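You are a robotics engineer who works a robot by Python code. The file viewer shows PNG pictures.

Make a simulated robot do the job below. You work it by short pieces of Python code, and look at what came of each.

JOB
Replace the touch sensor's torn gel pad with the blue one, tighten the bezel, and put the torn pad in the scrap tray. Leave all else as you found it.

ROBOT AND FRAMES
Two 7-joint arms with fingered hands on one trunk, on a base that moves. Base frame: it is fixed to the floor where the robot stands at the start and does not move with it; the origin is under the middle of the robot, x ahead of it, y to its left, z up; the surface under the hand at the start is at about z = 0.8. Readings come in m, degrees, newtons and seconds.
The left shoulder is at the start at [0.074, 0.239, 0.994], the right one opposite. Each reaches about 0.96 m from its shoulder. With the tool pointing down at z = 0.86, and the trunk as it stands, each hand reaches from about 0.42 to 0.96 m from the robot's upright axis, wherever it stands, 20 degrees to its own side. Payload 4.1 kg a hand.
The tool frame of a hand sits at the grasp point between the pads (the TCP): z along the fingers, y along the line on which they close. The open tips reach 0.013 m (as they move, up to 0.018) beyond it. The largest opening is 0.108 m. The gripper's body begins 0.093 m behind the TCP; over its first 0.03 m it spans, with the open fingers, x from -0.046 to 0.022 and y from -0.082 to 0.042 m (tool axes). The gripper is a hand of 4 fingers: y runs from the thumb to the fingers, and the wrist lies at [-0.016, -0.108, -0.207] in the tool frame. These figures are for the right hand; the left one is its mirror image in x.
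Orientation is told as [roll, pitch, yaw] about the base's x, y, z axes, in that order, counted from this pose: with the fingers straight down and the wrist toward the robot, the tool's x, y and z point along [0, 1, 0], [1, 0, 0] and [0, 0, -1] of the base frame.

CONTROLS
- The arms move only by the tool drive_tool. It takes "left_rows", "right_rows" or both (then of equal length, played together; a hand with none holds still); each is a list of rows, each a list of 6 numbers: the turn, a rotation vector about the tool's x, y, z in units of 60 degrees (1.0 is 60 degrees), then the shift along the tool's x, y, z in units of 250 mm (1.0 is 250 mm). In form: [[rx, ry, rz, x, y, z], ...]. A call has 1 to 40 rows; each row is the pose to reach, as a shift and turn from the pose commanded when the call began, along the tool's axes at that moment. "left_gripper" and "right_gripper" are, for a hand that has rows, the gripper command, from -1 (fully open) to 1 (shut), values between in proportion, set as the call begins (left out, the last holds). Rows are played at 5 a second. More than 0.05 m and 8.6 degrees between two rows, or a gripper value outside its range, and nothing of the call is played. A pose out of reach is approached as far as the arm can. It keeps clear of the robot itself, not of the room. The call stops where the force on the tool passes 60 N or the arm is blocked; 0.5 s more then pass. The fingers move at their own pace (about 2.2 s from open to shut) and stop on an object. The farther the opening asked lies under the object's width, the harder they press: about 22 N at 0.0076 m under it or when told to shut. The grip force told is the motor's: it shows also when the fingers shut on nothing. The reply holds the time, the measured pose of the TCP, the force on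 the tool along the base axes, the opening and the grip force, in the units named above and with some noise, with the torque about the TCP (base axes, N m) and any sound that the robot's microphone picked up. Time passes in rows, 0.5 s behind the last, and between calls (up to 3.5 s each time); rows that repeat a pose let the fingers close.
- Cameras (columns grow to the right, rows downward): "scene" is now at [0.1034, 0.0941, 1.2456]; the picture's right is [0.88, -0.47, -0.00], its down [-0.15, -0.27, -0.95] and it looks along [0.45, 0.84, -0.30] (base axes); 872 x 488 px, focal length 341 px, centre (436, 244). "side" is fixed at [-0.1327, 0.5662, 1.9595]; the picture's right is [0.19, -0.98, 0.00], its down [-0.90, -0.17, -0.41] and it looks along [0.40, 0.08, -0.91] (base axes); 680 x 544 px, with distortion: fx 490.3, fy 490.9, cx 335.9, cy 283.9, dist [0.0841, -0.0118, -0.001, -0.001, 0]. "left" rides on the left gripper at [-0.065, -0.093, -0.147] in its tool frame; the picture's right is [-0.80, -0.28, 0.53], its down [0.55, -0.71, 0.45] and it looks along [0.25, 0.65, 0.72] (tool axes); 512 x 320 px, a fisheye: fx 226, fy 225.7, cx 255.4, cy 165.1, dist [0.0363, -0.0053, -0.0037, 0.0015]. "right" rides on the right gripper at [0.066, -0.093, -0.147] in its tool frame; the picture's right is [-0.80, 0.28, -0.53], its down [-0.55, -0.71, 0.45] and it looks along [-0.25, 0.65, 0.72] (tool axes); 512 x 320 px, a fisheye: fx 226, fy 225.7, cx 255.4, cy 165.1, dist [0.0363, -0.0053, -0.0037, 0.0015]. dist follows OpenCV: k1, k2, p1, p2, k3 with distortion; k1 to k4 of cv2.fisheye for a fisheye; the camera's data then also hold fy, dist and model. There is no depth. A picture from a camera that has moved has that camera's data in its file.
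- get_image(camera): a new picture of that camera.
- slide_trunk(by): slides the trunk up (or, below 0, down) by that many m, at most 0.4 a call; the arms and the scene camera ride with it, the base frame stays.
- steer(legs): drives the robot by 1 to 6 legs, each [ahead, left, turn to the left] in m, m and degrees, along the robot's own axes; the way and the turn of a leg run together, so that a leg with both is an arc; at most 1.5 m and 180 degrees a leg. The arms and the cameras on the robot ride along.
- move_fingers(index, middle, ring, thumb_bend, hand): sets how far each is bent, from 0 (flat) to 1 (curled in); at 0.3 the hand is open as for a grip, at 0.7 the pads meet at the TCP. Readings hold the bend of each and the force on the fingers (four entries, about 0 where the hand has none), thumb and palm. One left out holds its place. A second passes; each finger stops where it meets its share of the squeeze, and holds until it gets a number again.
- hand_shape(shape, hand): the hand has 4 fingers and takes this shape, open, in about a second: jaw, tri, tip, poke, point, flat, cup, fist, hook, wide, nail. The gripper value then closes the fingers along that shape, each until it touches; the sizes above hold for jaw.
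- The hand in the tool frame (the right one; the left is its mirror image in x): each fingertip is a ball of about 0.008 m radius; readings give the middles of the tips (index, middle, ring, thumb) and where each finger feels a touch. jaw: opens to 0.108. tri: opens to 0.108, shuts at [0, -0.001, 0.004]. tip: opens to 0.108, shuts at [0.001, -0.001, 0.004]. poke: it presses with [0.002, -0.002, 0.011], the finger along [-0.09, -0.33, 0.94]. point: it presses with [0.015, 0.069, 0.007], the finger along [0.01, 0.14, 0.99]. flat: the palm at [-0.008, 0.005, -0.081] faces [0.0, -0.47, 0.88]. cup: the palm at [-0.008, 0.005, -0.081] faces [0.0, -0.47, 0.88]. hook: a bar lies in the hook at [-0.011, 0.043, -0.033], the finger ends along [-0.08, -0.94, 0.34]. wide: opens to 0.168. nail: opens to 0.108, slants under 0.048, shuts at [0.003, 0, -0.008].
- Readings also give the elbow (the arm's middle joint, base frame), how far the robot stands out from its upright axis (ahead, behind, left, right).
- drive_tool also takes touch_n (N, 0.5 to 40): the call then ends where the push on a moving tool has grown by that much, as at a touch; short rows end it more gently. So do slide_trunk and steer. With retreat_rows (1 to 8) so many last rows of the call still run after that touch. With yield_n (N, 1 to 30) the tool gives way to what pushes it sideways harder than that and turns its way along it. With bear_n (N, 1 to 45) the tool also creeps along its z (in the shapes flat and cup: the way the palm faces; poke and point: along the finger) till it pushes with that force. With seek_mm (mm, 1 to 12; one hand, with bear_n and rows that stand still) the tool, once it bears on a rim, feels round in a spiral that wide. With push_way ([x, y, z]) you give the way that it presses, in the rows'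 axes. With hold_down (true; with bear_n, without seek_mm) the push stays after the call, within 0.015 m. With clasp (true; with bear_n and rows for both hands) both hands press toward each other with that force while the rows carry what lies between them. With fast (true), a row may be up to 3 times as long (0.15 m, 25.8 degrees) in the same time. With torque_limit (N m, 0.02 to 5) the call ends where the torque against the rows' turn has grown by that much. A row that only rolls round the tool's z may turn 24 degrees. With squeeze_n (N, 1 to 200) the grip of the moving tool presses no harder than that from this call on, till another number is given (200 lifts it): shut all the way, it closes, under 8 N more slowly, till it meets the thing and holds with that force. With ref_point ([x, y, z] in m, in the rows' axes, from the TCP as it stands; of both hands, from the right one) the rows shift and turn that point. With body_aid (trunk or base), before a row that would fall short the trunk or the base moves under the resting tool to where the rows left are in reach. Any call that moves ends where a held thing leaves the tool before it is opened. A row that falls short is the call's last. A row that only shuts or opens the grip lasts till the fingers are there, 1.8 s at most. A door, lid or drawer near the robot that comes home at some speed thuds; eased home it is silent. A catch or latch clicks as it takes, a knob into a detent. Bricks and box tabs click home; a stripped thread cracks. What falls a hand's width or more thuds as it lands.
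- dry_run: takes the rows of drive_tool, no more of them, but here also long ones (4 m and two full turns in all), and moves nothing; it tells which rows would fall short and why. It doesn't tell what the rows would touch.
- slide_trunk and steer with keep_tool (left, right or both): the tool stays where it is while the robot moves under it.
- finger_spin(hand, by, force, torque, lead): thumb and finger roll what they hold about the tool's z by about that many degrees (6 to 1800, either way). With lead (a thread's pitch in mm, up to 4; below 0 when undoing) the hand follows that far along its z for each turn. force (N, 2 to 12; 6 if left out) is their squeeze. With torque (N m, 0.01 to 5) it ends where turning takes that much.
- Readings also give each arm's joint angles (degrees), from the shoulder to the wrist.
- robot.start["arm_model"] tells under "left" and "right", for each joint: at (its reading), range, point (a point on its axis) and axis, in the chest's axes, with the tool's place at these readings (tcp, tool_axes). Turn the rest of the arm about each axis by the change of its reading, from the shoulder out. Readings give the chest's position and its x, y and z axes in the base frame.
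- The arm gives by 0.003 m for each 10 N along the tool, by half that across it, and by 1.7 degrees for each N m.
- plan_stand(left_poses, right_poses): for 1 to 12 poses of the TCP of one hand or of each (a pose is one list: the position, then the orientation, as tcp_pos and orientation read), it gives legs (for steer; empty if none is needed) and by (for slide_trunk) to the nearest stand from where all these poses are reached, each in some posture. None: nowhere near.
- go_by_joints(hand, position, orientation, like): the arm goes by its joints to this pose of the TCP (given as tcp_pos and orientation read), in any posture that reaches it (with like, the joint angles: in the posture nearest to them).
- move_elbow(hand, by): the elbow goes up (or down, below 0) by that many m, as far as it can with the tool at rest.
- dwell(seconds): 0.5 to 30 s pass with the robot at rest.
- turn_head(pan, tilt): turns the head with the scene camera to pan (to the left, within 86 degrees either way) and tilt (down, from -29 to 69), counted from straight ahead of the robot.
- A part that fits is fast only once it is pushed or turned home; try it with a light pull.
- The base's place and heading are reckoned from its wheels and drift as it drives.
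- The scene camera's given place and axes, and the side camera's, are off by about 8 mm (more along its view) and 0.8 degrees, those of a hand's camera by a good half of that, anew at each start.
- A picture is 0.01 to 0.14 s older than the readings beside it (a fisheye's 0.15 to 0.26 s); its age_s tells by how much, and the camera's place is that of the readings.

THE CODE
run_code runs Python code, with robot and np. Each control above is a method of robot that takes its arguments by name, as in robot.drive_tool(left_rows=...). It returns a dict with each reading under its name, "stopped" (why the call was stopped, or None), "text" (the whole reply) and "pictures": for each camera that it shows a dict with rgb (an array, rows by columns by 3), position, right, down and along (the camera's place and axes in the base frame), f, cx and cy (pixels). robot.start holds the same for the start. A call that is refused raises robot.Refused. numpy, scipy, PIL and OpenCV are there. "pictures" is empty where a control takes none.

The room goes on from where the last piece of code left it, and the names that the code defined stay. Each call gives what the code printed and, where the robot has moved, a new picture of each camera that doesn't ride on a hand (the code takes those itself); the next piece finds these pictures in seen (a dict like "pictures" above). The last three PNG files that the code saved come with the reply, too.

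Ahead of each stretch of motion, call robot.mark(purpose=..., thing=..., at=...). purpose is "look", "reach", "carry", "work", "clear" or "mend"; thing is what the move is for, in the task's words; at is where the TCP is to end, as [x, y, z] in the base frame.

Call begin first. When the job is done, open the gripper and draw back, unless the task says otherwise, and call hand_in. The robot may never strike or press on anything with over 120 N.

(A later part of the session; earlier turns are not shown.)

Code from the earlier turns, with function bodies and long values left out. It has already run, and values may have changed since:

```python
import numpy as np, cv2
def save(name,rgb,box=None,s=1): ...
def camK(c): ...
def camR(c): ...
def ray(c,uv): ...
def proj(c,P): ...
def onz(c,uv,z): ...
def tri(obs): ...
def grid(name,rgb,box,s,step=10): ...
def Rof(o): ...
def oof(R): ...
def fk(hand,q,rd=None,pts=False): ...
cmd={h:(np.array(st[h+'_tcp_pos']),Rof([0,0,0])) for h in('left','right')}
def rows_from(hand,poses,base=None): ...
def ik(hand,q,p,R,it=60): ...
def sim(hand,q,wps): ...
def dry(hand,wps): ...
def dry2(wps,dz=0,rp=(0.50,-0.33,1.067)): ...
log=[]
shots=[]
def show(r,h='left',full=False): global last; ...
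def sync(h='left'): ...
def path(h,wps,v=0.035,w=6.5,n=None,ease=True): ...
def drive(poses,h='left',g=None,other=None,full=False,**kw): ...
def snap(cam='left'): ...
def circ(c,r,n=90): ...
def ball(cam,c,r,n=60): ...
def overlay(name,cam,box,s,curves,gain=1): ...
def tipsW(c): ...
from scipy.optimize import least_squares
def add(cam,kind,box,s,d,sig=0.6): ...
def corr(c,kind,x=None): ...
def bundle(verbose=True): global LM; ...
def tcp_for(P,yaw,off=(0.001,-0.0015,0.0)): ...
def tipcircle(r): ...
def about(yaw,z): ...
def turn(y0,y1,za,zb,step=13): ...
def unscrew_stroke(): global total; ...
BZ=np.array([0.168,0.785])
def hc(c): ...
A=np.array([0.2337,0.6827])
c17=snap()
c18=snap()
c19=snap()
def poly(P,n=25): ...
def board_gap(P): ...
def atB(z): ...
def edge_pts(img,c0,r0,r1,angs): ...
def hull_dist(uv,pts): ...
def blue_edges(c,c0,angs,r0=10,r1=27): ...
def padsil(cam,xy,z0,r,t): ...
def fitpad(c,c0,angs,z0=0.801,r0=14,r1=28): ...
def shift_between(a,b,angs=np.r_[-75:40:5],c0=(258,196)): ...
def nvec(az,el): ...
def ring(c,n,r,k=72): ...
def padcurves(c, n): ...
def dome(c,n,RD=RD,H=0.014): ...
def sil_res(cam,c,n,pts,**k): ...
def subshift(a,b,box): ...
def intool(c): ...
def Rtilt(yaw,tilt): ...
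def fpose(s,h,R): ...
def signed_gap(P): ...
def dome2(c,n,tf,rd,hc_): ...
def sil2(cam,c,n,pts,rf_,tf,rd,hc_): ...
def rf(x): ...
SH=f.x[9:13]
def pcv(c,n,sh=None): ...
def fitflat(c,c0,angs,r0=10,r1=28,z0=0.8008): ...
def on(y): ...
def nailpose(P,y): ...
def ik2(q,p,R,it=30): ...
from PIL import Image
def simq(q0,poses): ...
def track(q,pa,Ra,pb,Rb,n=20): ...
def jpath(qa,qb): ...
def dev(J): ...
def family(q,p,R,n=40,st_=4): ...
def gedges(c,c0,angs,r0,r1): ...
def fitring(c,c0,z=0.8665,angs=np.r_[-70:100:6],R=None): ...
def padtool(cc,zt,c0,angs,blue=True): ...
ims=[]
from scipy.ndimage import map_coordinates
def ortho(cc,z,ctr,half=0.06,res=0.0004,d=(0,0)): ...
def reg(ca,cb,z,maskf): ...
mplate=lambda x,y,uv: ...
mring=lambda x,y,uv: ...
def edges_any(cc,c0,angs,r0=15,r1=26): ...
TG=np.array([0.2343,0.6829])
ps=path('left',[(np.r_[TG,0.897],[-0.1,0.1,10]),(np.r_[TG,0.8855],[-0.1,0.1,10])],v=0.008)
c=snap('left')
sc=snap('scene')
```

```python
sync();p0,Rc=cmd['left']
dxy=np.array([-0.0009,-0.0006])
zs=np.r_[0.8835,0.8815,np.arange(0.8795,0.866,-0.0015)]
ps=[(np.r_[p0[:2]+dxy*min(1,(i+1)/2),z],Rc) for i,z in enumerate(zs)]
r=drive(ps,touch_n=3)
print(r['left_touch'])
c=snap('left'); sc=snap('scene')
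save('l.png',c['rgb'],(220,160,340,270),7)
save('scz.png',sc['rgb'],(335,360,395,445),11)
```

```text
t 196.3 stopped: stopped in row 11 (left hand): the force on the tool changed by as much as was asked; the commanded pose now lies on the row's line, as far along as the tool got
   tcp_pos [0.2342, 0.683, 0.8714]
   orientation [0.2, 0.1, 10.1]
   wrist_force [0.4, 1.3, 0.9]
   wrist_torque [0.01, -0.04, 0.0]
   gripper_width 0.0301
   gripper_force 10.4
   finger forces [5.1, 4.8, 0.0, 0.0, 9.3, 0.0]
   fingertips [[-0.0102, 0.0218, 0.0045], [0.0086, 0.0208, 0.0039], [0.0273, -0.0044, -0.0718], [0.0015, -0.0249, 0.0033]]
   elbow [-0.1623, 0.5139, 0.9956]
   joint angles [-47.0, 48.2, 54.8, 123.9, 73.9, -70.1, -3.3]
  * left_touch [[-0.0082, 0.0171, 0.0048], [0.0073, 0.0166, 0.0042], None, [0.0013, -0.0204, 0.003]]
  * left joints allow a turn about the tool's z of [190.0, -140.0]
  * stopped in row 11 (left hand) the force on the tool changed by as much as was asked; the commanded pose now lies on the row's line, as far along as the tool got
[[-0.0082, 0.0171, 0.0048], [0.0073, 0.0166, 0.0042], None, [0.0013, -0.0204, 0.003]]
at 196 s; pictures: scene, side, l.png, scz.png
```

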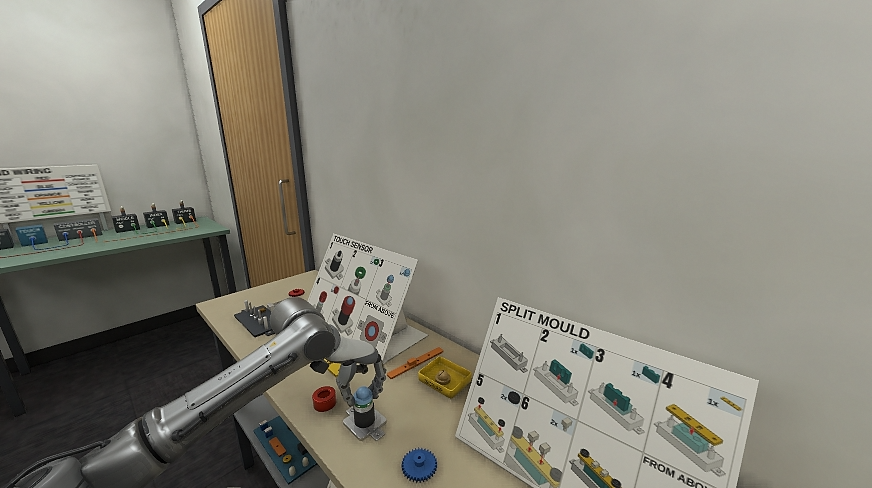

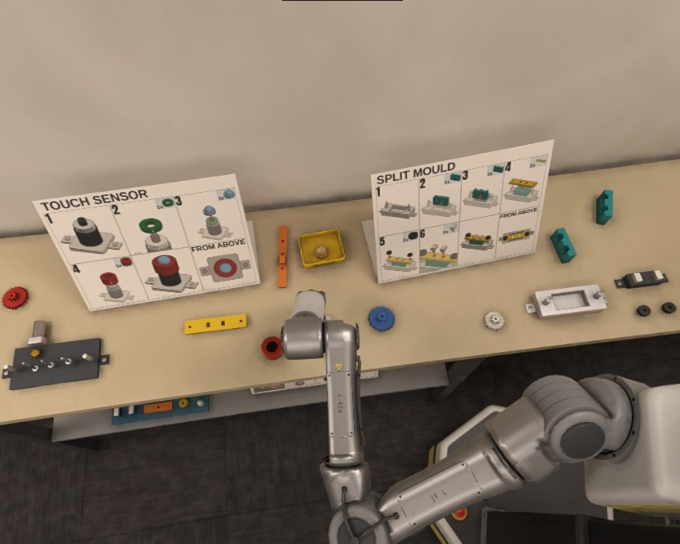

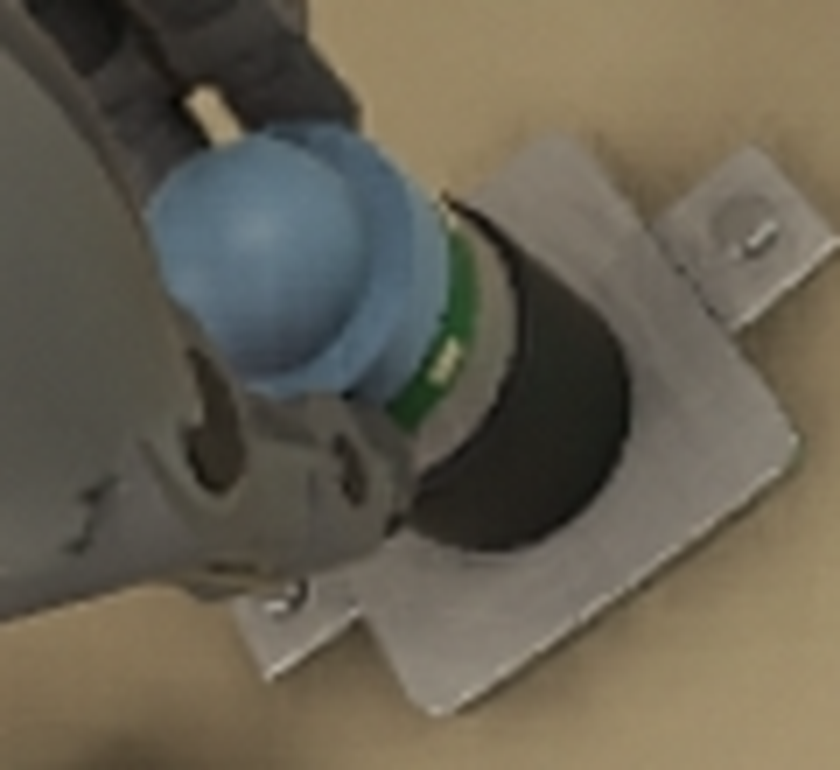

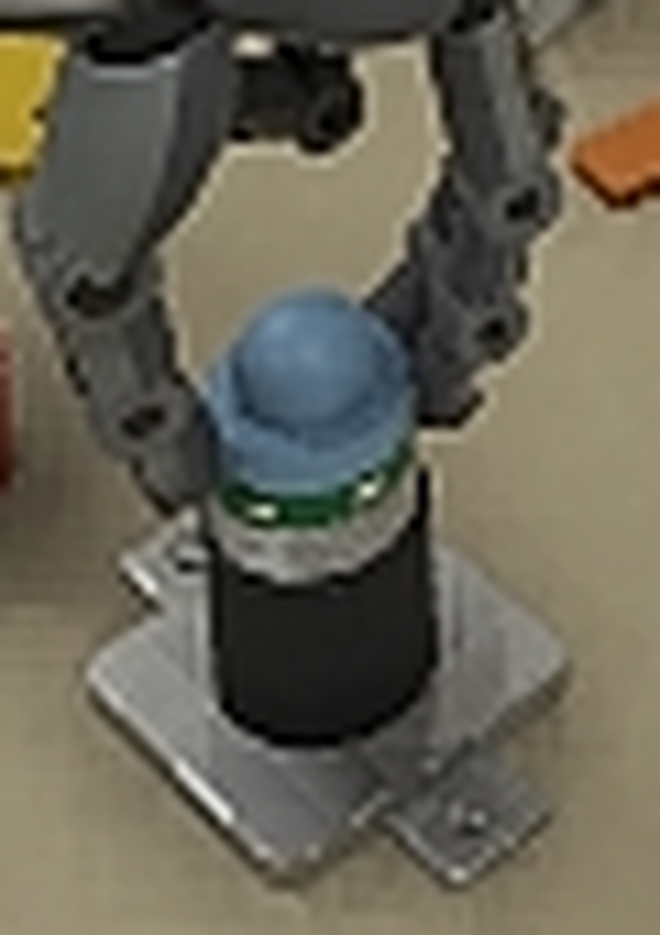

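```python
robot.mark(purpose="work",thing="blue gel pad",at=[0.2342,0.683,0.871])
r=drive([cmd['left']]*4,bear_n=5)
cs=snap('left')
if 0.868<r['left_tcp_pos'][2]<0.8725:
    p0,Rc=cmd['left']
    robot.mark(purpose="clear",thing="blue gel pad",at=[0.2342,0.683,0.92])
    pb=np.array([0.1694,0.7834,0.8195])
    ps=[(p0+[0,0,0.0005],Rc)]*3+path('left',[(p0+[0,0,0.02],10),(p0+[-0.002,0.003,0.046],14)],v=0.014,ease=False)
    r=drive(ps,g=-0.15,squeeze_n=200)
    c=snap('left'); sc=snap('scene')
    save('l.png',c['rgb'],(220,160,360,320),6)
    save('scz.png',sc['rgb'],(300,350,400,445),9)
```

```text
t 197.6 stopped: None
   tcp_pos [0.2345, 0.6841, 0.8708]
   orientation [0.2, 0.0, 10.1]
   wrist_force [0.3, 0.5, 3.0]
   wrist_torque [0.03, 0.0, 0.0]
   gripper_width 0.0312
   gripper_force 10.1
   finger forces [5.1, 4.7, 0.0, 0.1, 9.2, 0.1]
   fingertips [[-0.0102, 0.0218, 0.0045], [0.0086, 0.0208, 0.0039], [0.0273, -0.0044, -0.0718], [0.0015, -0.0249, 0.0033]]
   elbow [-0.1641, 0.5169, 0.9944]
   joint angles [-46.9, 48.1, 54.7, 123.8, 73.8, -70.0, -3.3]
  * left_mean force [0.01, 1.01, 2.93]
  * left_touch [[-0.0088, 0.017, 0.0041], [0.0069, 0.0163, 0.0038], None, [0.0013, -0.0198, 0.0027]]
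  * right_mean force [0.28, 0.2, -0.04]
  * left joints allow a turn about the tool's z of [190.0, -140.0]
t 201.0 stopped: None
   tcp_pos [0.2319, 0.6872, 0.9146]
   orientation [0.0, 0.3, 14.0]
   wrist_force [-0.4, -0.1, 0.7]
   wrist_torque [0.03, -0.04, 0.03]
   gripper_width 0.0624
   gripper_force 0.0
   finger forces [0.0, 0.1, 0.1, 0.0, 0.1, 0.0]
   fingertips [[-0.0111, 0.0379, 0.0045], [0.0081, 0.0391, 0.0035], [0.0282, -0.0083, -0.0603], [0.004, -0.0402, 0.0036]]
   elbow [-0.1628, 0.5227, 1.0189]
   joint angles [-48.7, 50.7, 60.3, 125.5, 75.7, -73.4, 3.1]
  * left joints allow a turn about the tool's z of [190.0, -140.0]
at 201 s; pictures: scene, side, l.png, scz.png
```

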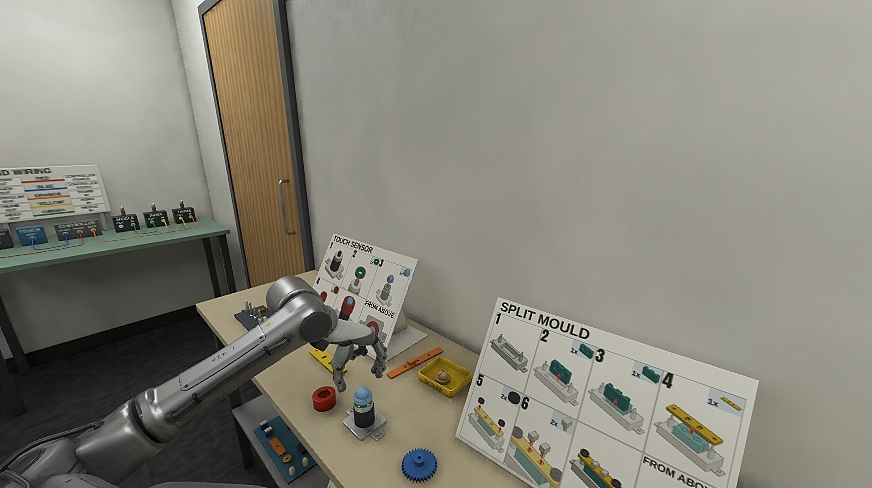

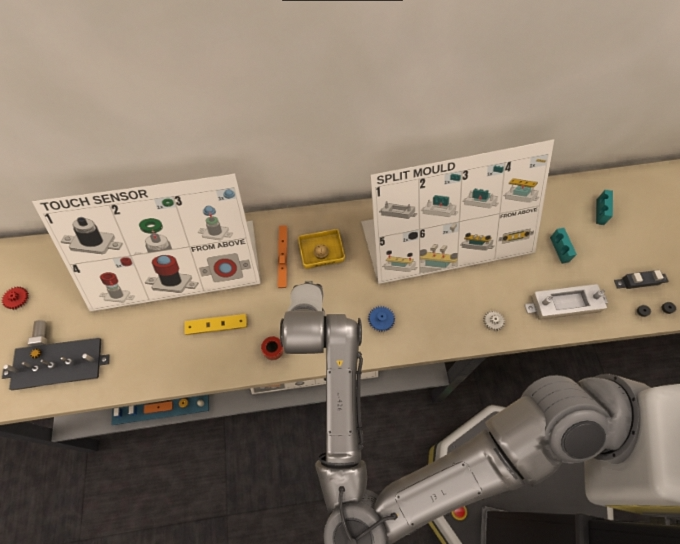

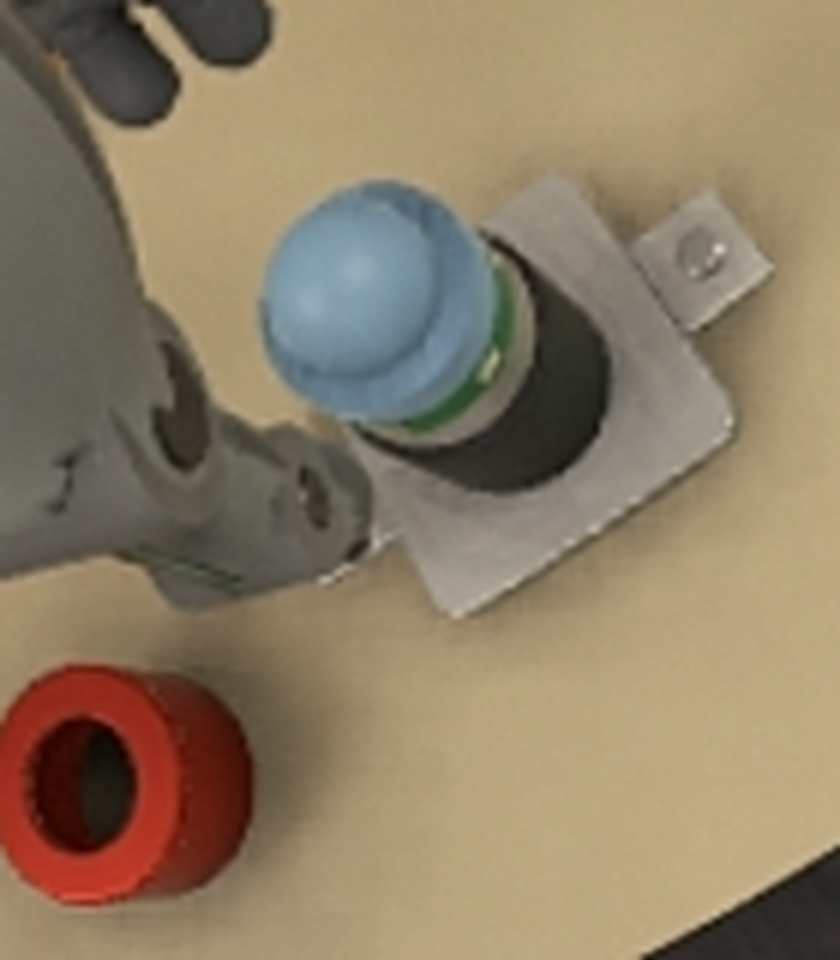

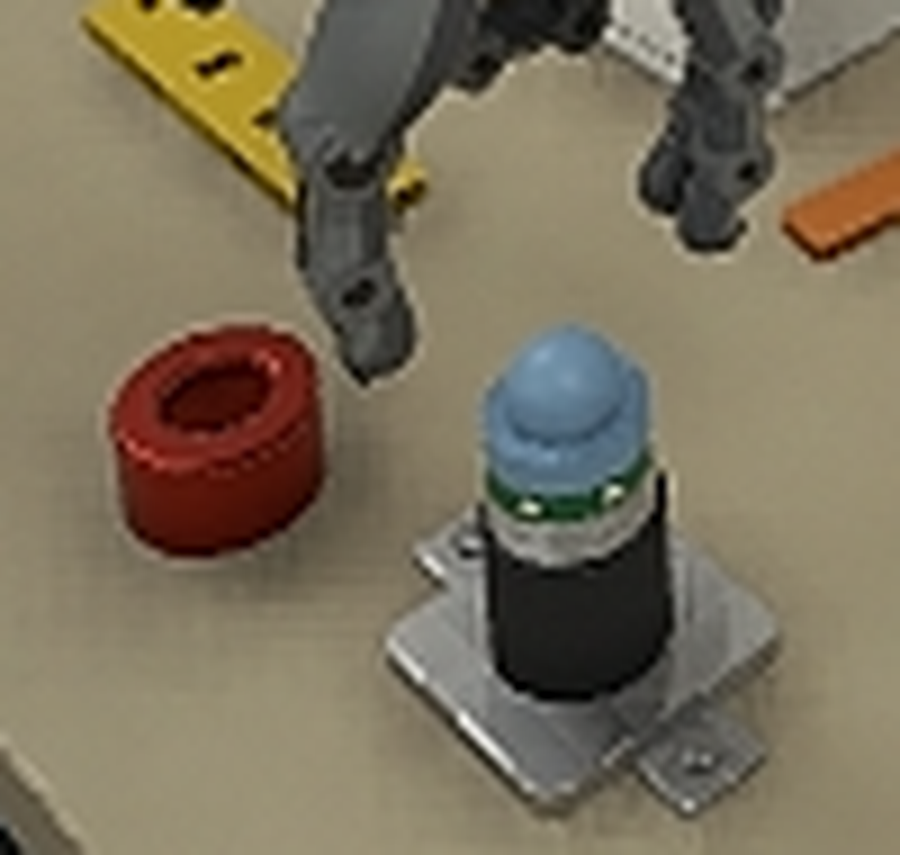

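```python
print([(i,s_['rgb'].shape[1],np.round(s_['tcp'],4).tolist(),float(s_['ori'][2])) for i,s_ in enumerate(shots) if 'tcp' in s_ and s_['tcp'][1]>0.66][:40])
h=hc(c)
overlay('o.png',h,np.array([205,255,285,320]),10,[circ([BZ[0],BZ[1],0.8288],0.0245),circ([BZ[0],BZ[1],0.8008],0.0245),circ([BZ[0],BZ[1],0.8288],0.0145)],gain=1.3)
for r_ in log:
    if 60<r_['clock']<89: print(r_['clock'],r_['left_tcp_pos'],r_['left_orientation'],r_['left_gripper_width'],r_['left_wrist_force'],r_['left_wrist_torque'],list(r_['pictures'].keys()),(r_['stopped'] or '')[:70])
```

```text
[(0, 512, [0.2406, 0.6806, 0.9514], -45.0), (1, 512, [0.235, 0.6819, 0.8686], -50.2), (2, 872, [0.235, 0.6819, 0.8686], -50.2), (3, 512, [0.2351, 0.682, 0.8686], -50.2), (4, 512, [0.2353, 0.6821, 0.869], -29.7), (5, 512, [0.2324, 0.683, 0.8696], 125.1), (6, 512, [0.2336, 0.6834, 0.8719], 120.0), (7, 512, [0.233, 0.6839, 0.8735], 120.0), (8, 512, [0.2331, 0.684, 0.8723], 120.2), (9, 512, [0.2323, 0.685, 0.8736], 120.1), (10, 512, [0.2329, 0.6851, 0.874], 119.9), (11, 512, [0.2327, 0.6853, 0.8744], 119.9), (12, 512, [0.233, 0.6829, 0.8768], 120.1), (13, 512, [0.233, 0.6849, 0.9173], 120.1), (14, 872, [0.233, 0.6849, 0.9173], 120.1), (15, 512, [0.1685, 0.7844, 0.8289], 70.0), (16, 512, [0.1694, 0.7834, 0.8195], 70.1), (17, 512, [0.2345, 0.684, 0.9012], 10.0), (18, 512, [0.2351, 0.6823, 0.8766], 10.0), (19, 512, [0.2349, 0.6826, 0.8765], 10.0), (20, 872, [0.2349, 0.6826, 0.8765], 10.0), (21, 512, [0.2338, 0.6834, 0.9112], 10.0), (22, 872, [0.2338, 0.6834, 0.9112], 10.0), (23, 512, [0.4511, 0.7193, 0.8616], -36.9), (24, 872, [0.4511, 0.7193, 0.8616], -36.9), (25, 680, [0.4511, 0.7193, 0.8616], -36.9), (26, 512, [0.4496, 0.7206, 0.8176], -36.8), (27, 872, [0.4496, 0.7206, 0.8176], -36.8), (28, 512, [0.4504, 0.7209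, 0.86], -36.6), (72, 512, [0.2317, 0.6804, 0.9089], 10.1), (73, 512, [0.2317, 0.6804, 0.9089], 10.1), (74, 872, [0.2317, 0.6804, 0.9089], 10.1), (75, 512, [0.2352, 0.684, 0.8848], 10.1), (76, 872, [0.2352, 0.684, 0.8848], 10.1), (77, 512, [0.2342, 0.683, 0.8714], 10.1), (78, 872, [0.2342, 0.683, 0.8714], 10.1), (79, 512, [0.2345, 0.6841, 0.8708], 10.1), (80, 512, [0.2319, 0.6872, 0.9146], 14.0), (81, 872, [0.2319, 0.6872, 0.9146], 14.0)]
64.7 [0.2329, 0.6851, 0.874] [0.0, -0.2, 119.9] 0.0394 [-1.3, 3.5, -1.6] [0.07, 0.02, -0.07] [] 
66.2 [0.2327, 0.6853, 0.8744] [0.0, -0.1, 119.9] 0.0396 [0.3, 3.4, -6.2] [0.08, 0.02, -0.03] [] 
69.4 [0.2352, 0.6815, 0.8754] [0.2, 0.1, -59.9] 0.0625 [0.3, 0.0, -0.5] [-0.01, 0.0, 0.01] [] 
75.1 [0.233, 0.6829, 0.8768] [0.1, -0.2, 120.1] 0.0404 [-0.6, 1.2, -1.0] [0.04, 0.03, 0.01] [] 
77.8 [0.233, 0.6849, 0.9173] [0.1, -0.2, 120.1] 0.0405 [0.1, 0.5, -0.6] [-0.05, -0.03, -0.03] [] 
80.7 [0.1685, 0.7844, 0.8289] [0.1, -0.2, 70.0] 0.0403 [-0.3, 0.0, -0.8] [-0.02, -0.01, -0.02] [] 
82.5 [0.1694, 0.7834, 0.8195] [0.1, -0.2, 70.1] 0.0402 [0.6, -0.4, 0.6] [0.06, -0.01, 0.02] [] stopped in row 7 (left hand): the force on the tool changed by as much
84.1 [0.1696, 0.7835, 0.8193] [0.1, -0.2, 70.1] 0.0613 [0.0, 0.5, 0.5] [-0.01, 0.02, -0.06] [] 
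87.5 [0.2345, 0.684, 0.9012] [-0.2, 0.1, 10.0] 0.0613 [0.5, -0.1, -0.6] [0.02, 0.01, -0.02] []
at 201 s; pictures: o.png
```

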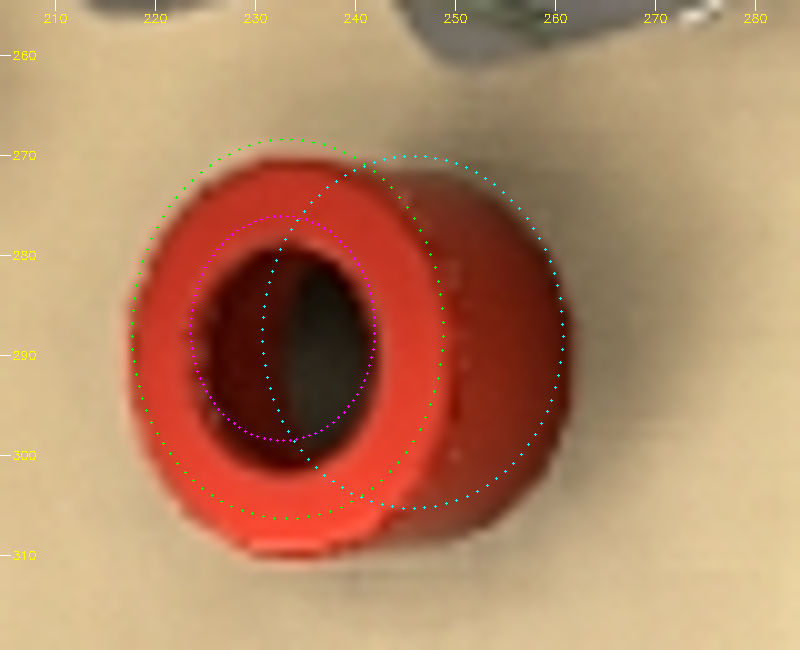

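```python
a_=np.hstack([grid(None,s_['rgb'],np.array([340,375,390,430]),10) for s_ in (shots[14],shots[81])]);Image.fromarray(a_).save('cmp.png')
sync()
pb=np.array([0.1694,0.7834,0.8195])
robot.mark(purpose="reach",thing="bezel",at=[0.1694,0.7834,0.8195])
ps=path('left',[([0.195,0.745,0.912],48),(pb+[0.002,-0.003,0.058],68),(pb+[0,0,0.03],70),(pb,70)],v=0.02,w=7)
print(len(ps),robot.dry_run(left_rows=rows_from('left',ps))['text'].split('\n')[0])
r=drive(ps)
c=snap('left')
a_=np.hstack([grid(None,s_['rgb'],np.array([210,140,330,260]),6) for s_ in (shots[16],c)]);Image.fromarray(a_).save('l.png')
```

```text
13 every row is in reach
t 204.1 stopped: None
   tcp_pos [0.1719, 0.783, 0.8191]
   orientation [0.1, -0.1, 69.9]
   wrist_force [-1.0, 0.6, 0.2]
   wrist_torque [0.0, -0.01, 0.03]
   gripper_width 0.0624
   gripper_force 0.0
   finger forces [0.0, 0.1, 0.1, 0.0, 0.0, 0.1]
   fingertips [[-0.0111, 0.0379, 0.0045], [0.0081, 0.0391, 0.0035], [0.0282, -0.0083, -0.0603], [0.0039, -0.0396, 0.0022]]
   elbow [-0.1455, 0.4888, 0.9424]
   joint angles [-40.7, 41.9, 46.2, 116.1, 32.3, -77.6, 48.4]
  * left joints allow a turn about the tool's z of [220.0, -110.0]
at 204 s; pictures: scene, side, cmp.png, l.png
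```

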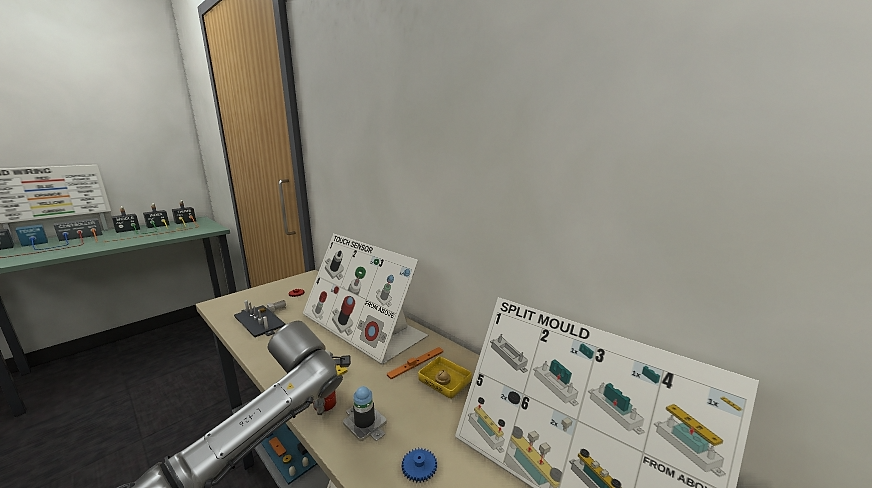

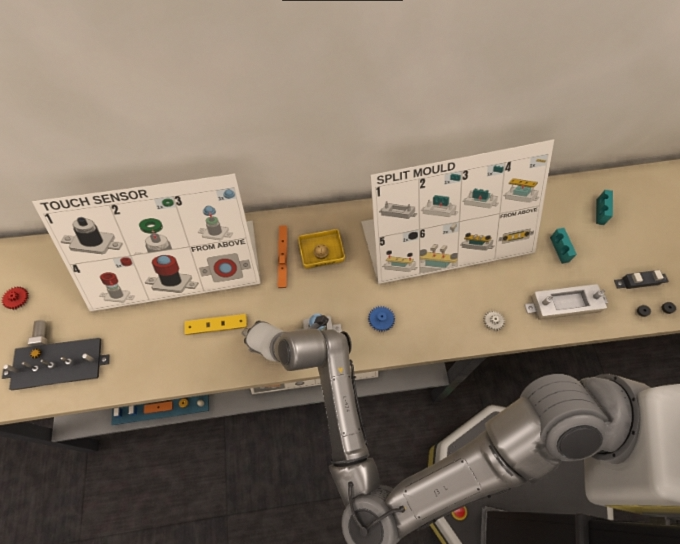

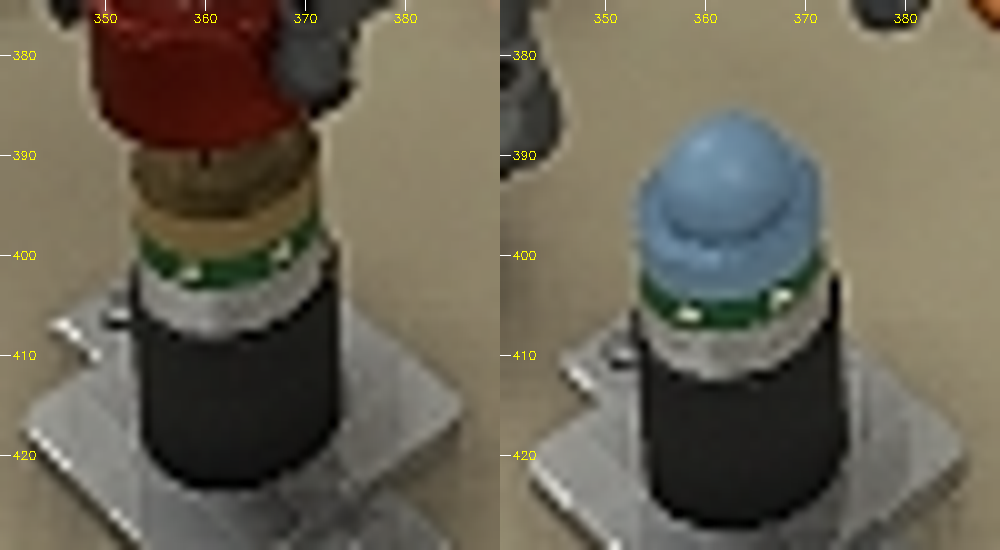

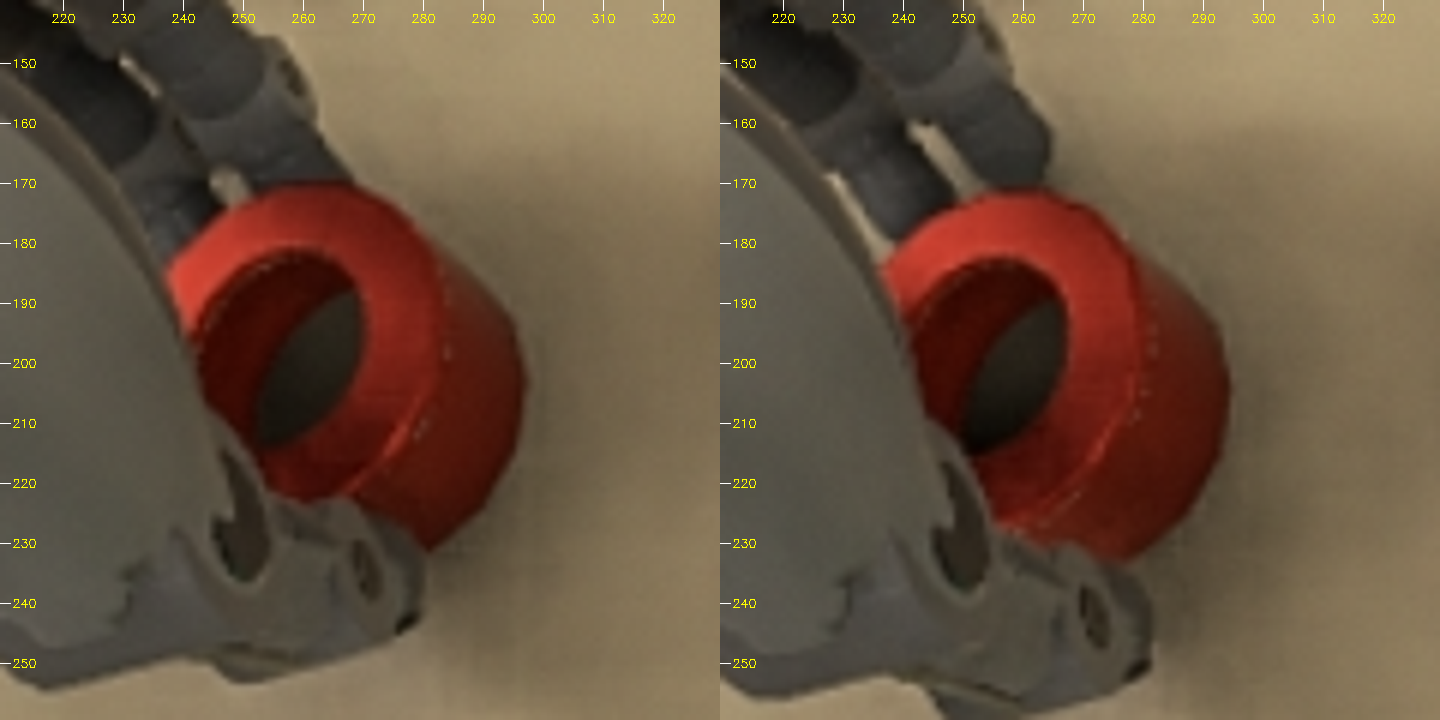

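```python
sync();p0,Rc=cmd['left']
p1=p0+[-0.0023,0.0004,0.0003]
r=drive([(p1,Rc)]*5,g=1,squeeze_n=200)
print(r['left_touch'],tipcircle(r))
c=snap('left')
a_=np.hstack([grid(None,s_['rgb'],np.array([210,140,330,260]),6) for s_ in (shots[16],c)]);Image.fromarray(a_).save('l.png')
```

```text
t 205.5 stopped: None
   tcp_pos [0.1688, 0.7837, 0.8191]
   orientation [0.0, -0.1, 69.9]
   wrist_force [0.0, 0.7, -0.8]
   wrist_torque [-0.01, 0.0, -0.01]
   gripper_width 0.0439
   gripper_force 21.9
   finger forces [10.8, 9.3, 0.0, 0.0, 20.6, 0.0]
   fingertips [[-0.01, 0.0297, 0.0041], [0.0099, 0.0295, 0.0044], [0.0277, -0.0079, -0.0636], [0.0037, -0.0306, 0.0034]]
   elbow [-0.1473, 0.4886, 0.9419]
   joint angles [-40.9, 41.8, 46.4, 116.0, 32.5, -77.4, 48.2]
  * left_mean force [-0.13, 0.07, 0.2]
  * left_touch [[-0.0087, 0.0258, 0.0038], [0.0077, 0.0241, 0.0045], None, [0.0021, -0.0267, 0.0026]]
  * right_mean force [0.03, -0.04, -0.05]
  * left joints allow a turn about the tool's z of [220.0, -110.0]
[[-0.0087, 0.0258, 0.0038], [0.0077, 0.0241, 0.0045], None, [0.0021, -0.0267, 0.0026]] ((array([-0.0003,  0.0002]), np.float64(0.031051820942556096)), (array([0.1692, 0.7838]), np.float64(0.03105244215397333)))
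at 205 s; pictures: scene, side, l.png
```

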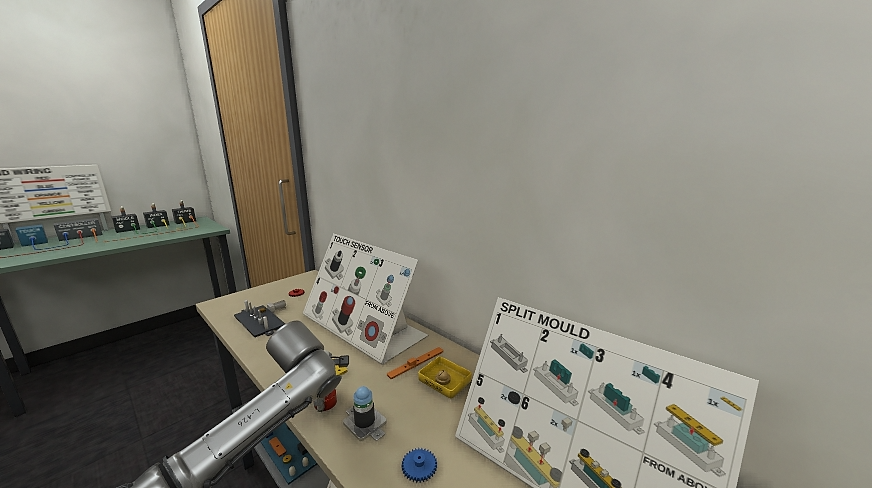

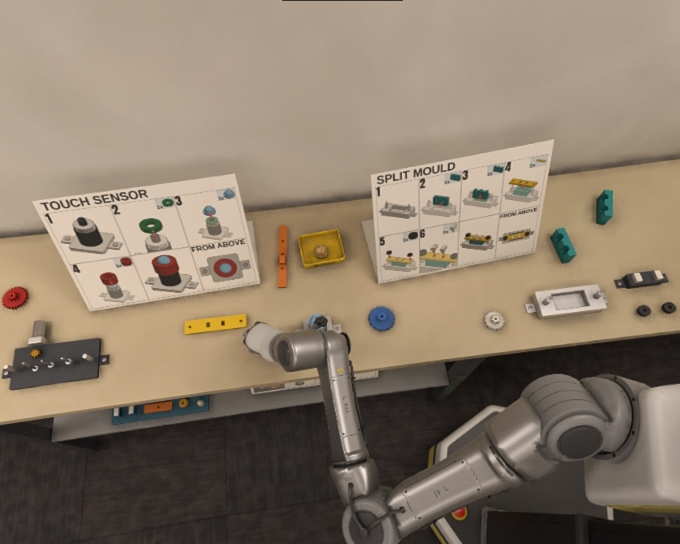

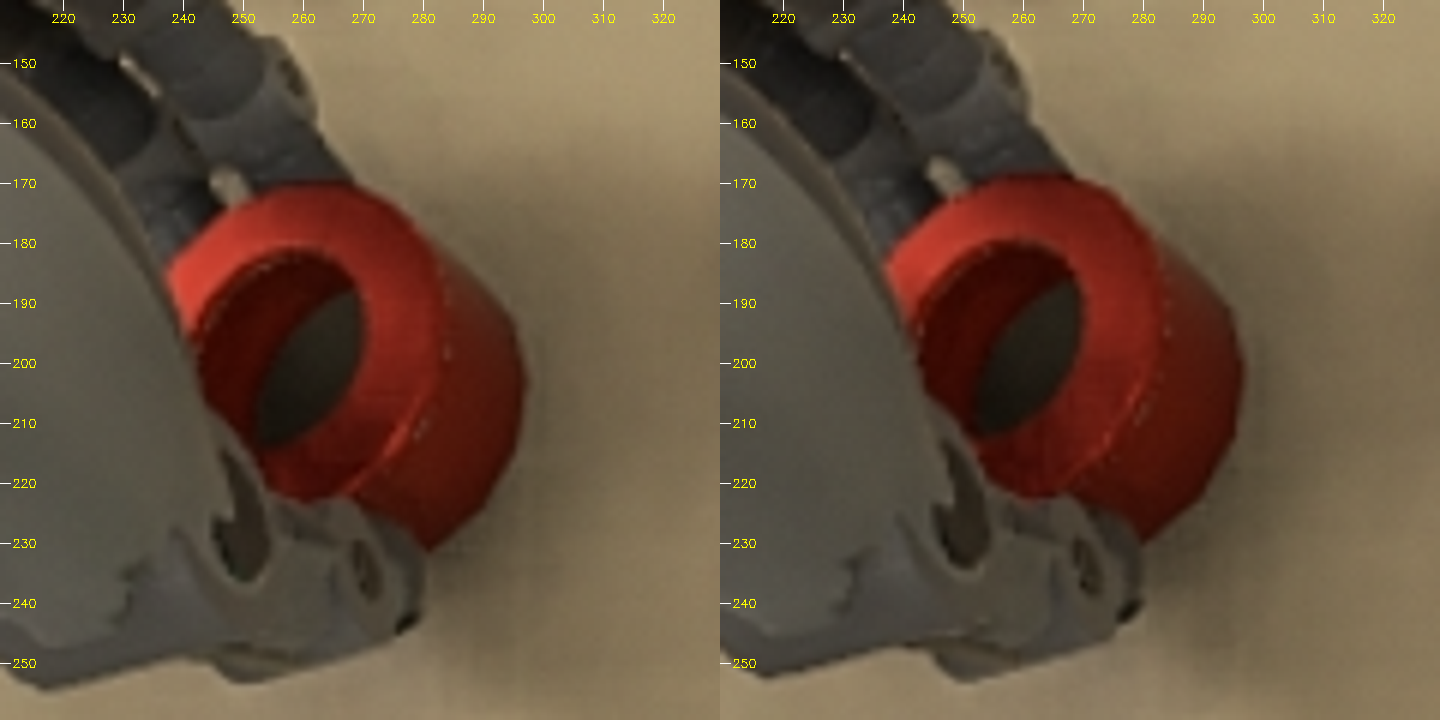

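```python
sync();p0,Rc=cmd['left']
robot.mark(purpose="carry",thing="bezel",at=[0.233,0.683,0.877])
ps=path('left',[(p0+[0,0,0.025],72),(p0+[0.008,-0.012,0.085],88),([0.205,0.727,0.926],108),([0.233,0.6832,0.9173],120)],v=0.02,w=7)
print(len(ps),robot.dry_run(left_rows=rows_from('left',ps))['text'].split('\n')[0])
print(np.round([np.r_[p,np.linalg.norm(p[:2]-A[:2])] for p,R in ps],3))
r=drive(ps)
print(r['left_touch'],tipcircle(r))
c=snap('left');sc=snap('scene')
a_=np.hstack([grid(None,s_['rgb'],np.array([220,150,360,290]),5) for s_ in (shots[13],c)]);Image.fromarray(a_).save('l.png')
save('scz.png',sc['rgb'],(335,355,395,445),11)
```

```text
13 every row is in reach
[[0.169 0.784 0.825 0.12 ]
 [0.169 0.784 0.837 0.12 ]
 [0.169 0.783 0.856 0.119]
 [0.171 0.781 0.874 0.117]
 [0.174 0.777 0.892 0.112]
 [0.178 0.77  0.906 0.104]
 [0.185 0.759 0.916 0.09 ]
 [0.194 0.744 0.923 0.073]
 [0.204 0.729 0.926 0.055]
 [0.214 0.713 0.925 0.036]
 [0.224 0.698 0.923 0.018]
 [0.23  0.688 0.919 0.006]
 [0.233 0.683 0.917 0.001]]
t 208.6 stopped: None
   tcp_pos [0.2325, 0.6833, 0.9175]
   orientation [-0.1, 0.2, 120.0]
   wrist_force [-0.2, 0.1, -0.1]
   wrist_torque [-0.01, 0.0, 0.01]
   gripper_width 0.0412
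   gripper_force 22.0
   finger forces [11.4, 9.8, 0.0, 0.0, 21.3, 0.0]
   fingertips [[-0.0087, 0.0295, 0.0036], [0.01, 0.0284, 0.0037], [0.0273, -0.0046, -0.071], [0.0037, -0.0306, 0.0034]]
   elbow [-0.0741, 0.5959, 1.1159]
   joint angles [-49.4, 75.1, 39.8, 131.5, 55.8, -114.5, 132.8]
  * left_touch [[-0.0079, 0.0242, 0.0042], [0.0086, 0.0241, 0.0042], None, [0.0025, -0.0267, 0.0032]]
  * left joints allow a turn about the tool's z of [300.0, -30.0]
[[-0.0079, 0.0242, 0.0042], [0.0086, 0.0241, 0.0042], None, [0.0025, -0.0267, 0.0032]] ((array([-0.0011, -0.0003]), np.float64(0.030717758313100505)), (array([0.2336, 0.6836]), np.float64(0.030717261184019188)))
at 209 s; pictures: scene, side, l.png, scz.png
```

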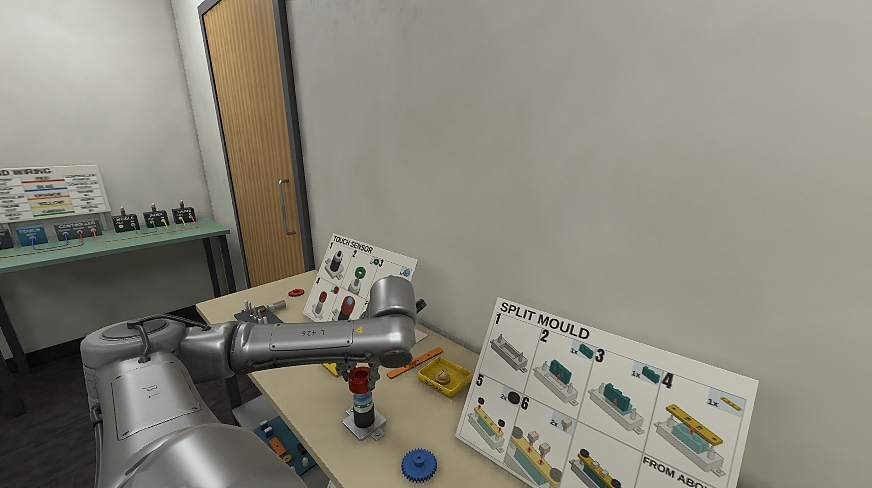

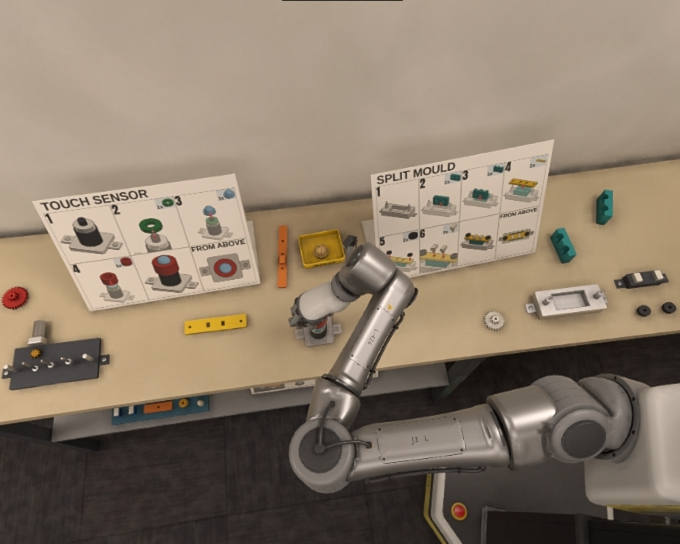

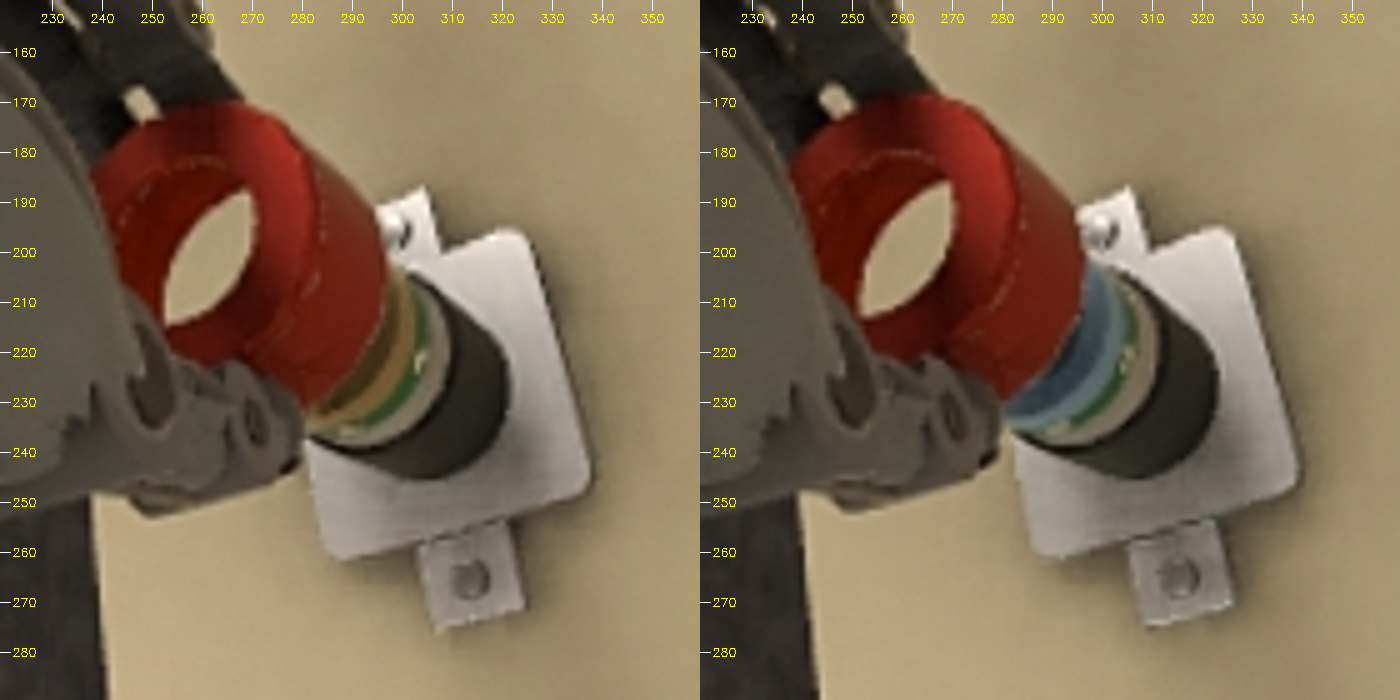

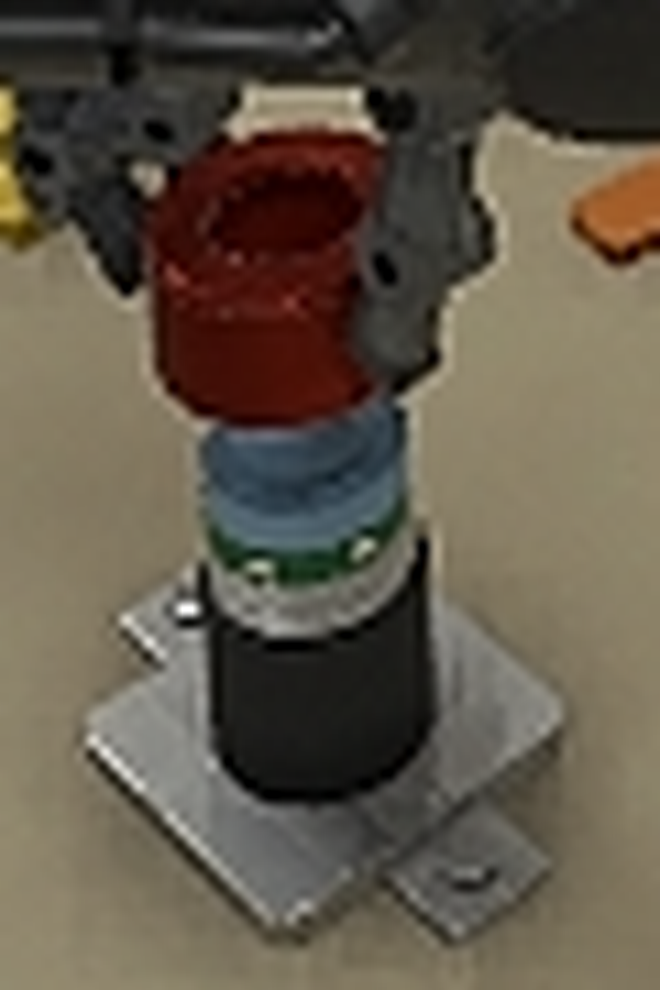

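```python
mpl2=lambda x,y,uv:(np.hypot(x,y)>0.030)&(((uv[...,0]>324)&(uv[...,1]>190))|((uv[...,1]>249)&(uv[...,0]>283)))
print('plate 13->12',reg(shots[13],shots[12],0.805,mpl2),'13->c',reg(shots[13],c,0.805,mpl2),'13->11',reg(shots[13],shots[11],0.805,mpl2))
def redsil(cc,zb=0.0185):
    im=cc['rgb'].astype(float);e=edge_pts((im[...,0]-im[...,1])/(im.sum(2)+30),np.array([266.,199]),22,38,np.r_[-135:60:5])
    h=hc(cc);Rt=Rof(cc['ori']);n=Rt[:,2]
    def res(x):
        ctr=cc['tcp']+Rt@np.r_[x[:2],zb];return hull_dist(proj(h,np.vstack([ring(ctr,n,x[2]),ring(ctr-n*x[3],n,x[2])])),e)
    f=least_squares(lambda x:res(np.r_[x,0.0248,0.028]),[0,0],x_scale=1e-3,loss='cauchy',f_scale=.3)
    return np.round(f.x*1000,2),round(float(np.median(np.abs(f.fun))),2)
for i in (3,5,8,11,12,13,15,16): print(i,shots[i]['tcp'],redsil(shots[i],0.0190))
print('now',redsil(c,0.0183))
```

```text
plate 13->12 (array([ 0.97, -1.9 ]), array([ 0.97, -1.9 ])) 13->c (array([ 2.05, -1.56]), array([ 2.05, -1.56])) 13->11 (array([ 1.48, -0.55]), array([ 1.48, -0.55]))
3 [0.2351 0.682  0.8686] (array([ 0.86, -2.44]), 0.19)
5 [0.2324 0.683  0.8696] (array([-0.11, -2.15]), 0.31)
8 [0.2331 0.684  0.8723] (array([ 0.52, -1.73]), 0.2)
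11 [0.2327 0.6853 0.8744] (array([ 0.03, -3.47]), 0.33)
12 [0.233  0.6829 0.8768] (array([-0.13, -2.62]), 0.28)
13 [0.233  0.6849 0.9173] (array([-0.04, -2.61]), 0.15)
15 [0.1685 0.7844 0.8289] (array([-0.21, -2.87]), 0.21)
16 [0.1694 0.7834 0.8195] (array([-0.1, -2.9]), 0.17)
now (array([-0.51, -1.6 ]), 0.24)
at 209 s; pictures: none, as the robot has not moved
```

```python
sync();p0,Rc=cmd['left']
dxy=np.array([0.0013,-0.0009])
Rv=Rof([0,0,120])
zs=np.r_[0.914,0.909,0.904,0.8995,0.896,0.893,0.8905,np.arange(0.888,0.868,-0.002)]
ps=[(np.r_[p0[:2]+dxy*min(1,(i+1)/3),z],Rv) for i,z in enumerate(zs)]
r=drive(ps,touch_n=4)
print(r['left_touch'])
c=snap('left');sc=snap('scene')
a_=np.hstack([grid(None,s_['rgb'],np.array([220,150,360,290]),5) for s_ in (shots[12],c)]);Image.fromarray(a_).save('l.png')
save('scz.png',sc['rgb'],(335,355,395,445),11)
print(redsil(c,0.0183),reg(shots[12],c,0.805,mpl2))
```

```text
t 212.4 stopped: stopped in row 17 (left hand): the force on the tool changed by as much as was asked; the commanded pose now lies on the row's line, as far along as the tool got
   tcp_pos [0.233, 0.6823, 0.8758]
   orientation [0.3, -0.2, 120.0]
   wrist_force [-2.1, 0.8, 0.6]
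   wrist_torque [0.04, -0.01, -0.01]
   gripper_width 0.041
   gripper_force 22.0
   finger forces [12.0, 11.4, 0.0, 0.1, 21.3, 0.1]
   fingertips [[-0.0104, 0.0294, 0.0044], [0.0093, 0.0281, 0.004], [0.0273, -0.0046, -0.071], [0.0037, -0.0306, 0.0034]]
   elbow [-0.0698, 0.6, 1.1088]
   joint angles [-48.9, 75.8, 31.6, 130.3, 52.2, -109.7, 135.9]
  * left_touch [[-0.0093, 0.0244, 0.0047], [0.0068, 0.025, 0.0039], None, [0.0013, -0.0253, 0.0032]]
  * left joints allow a turn about the tool's z of [300.0, -30.0]
  * stopped in row 17 (left hand) the force on the tool changed by as much as was asked; the commanded pose now lies on the row's line, as far along as the tool got
[[-0.0093, 0.0244, 0.0047], [0.0068, 0.025, 0.0039], None, [0.0013, -0.0253, 0.0032]]
(array([-0.83, -1.58]), 0.26) (array([0.01, 0.43]), array([0.01, 0.43]))
at 212 s; pictures: scene, side, l.png, scz.png
```

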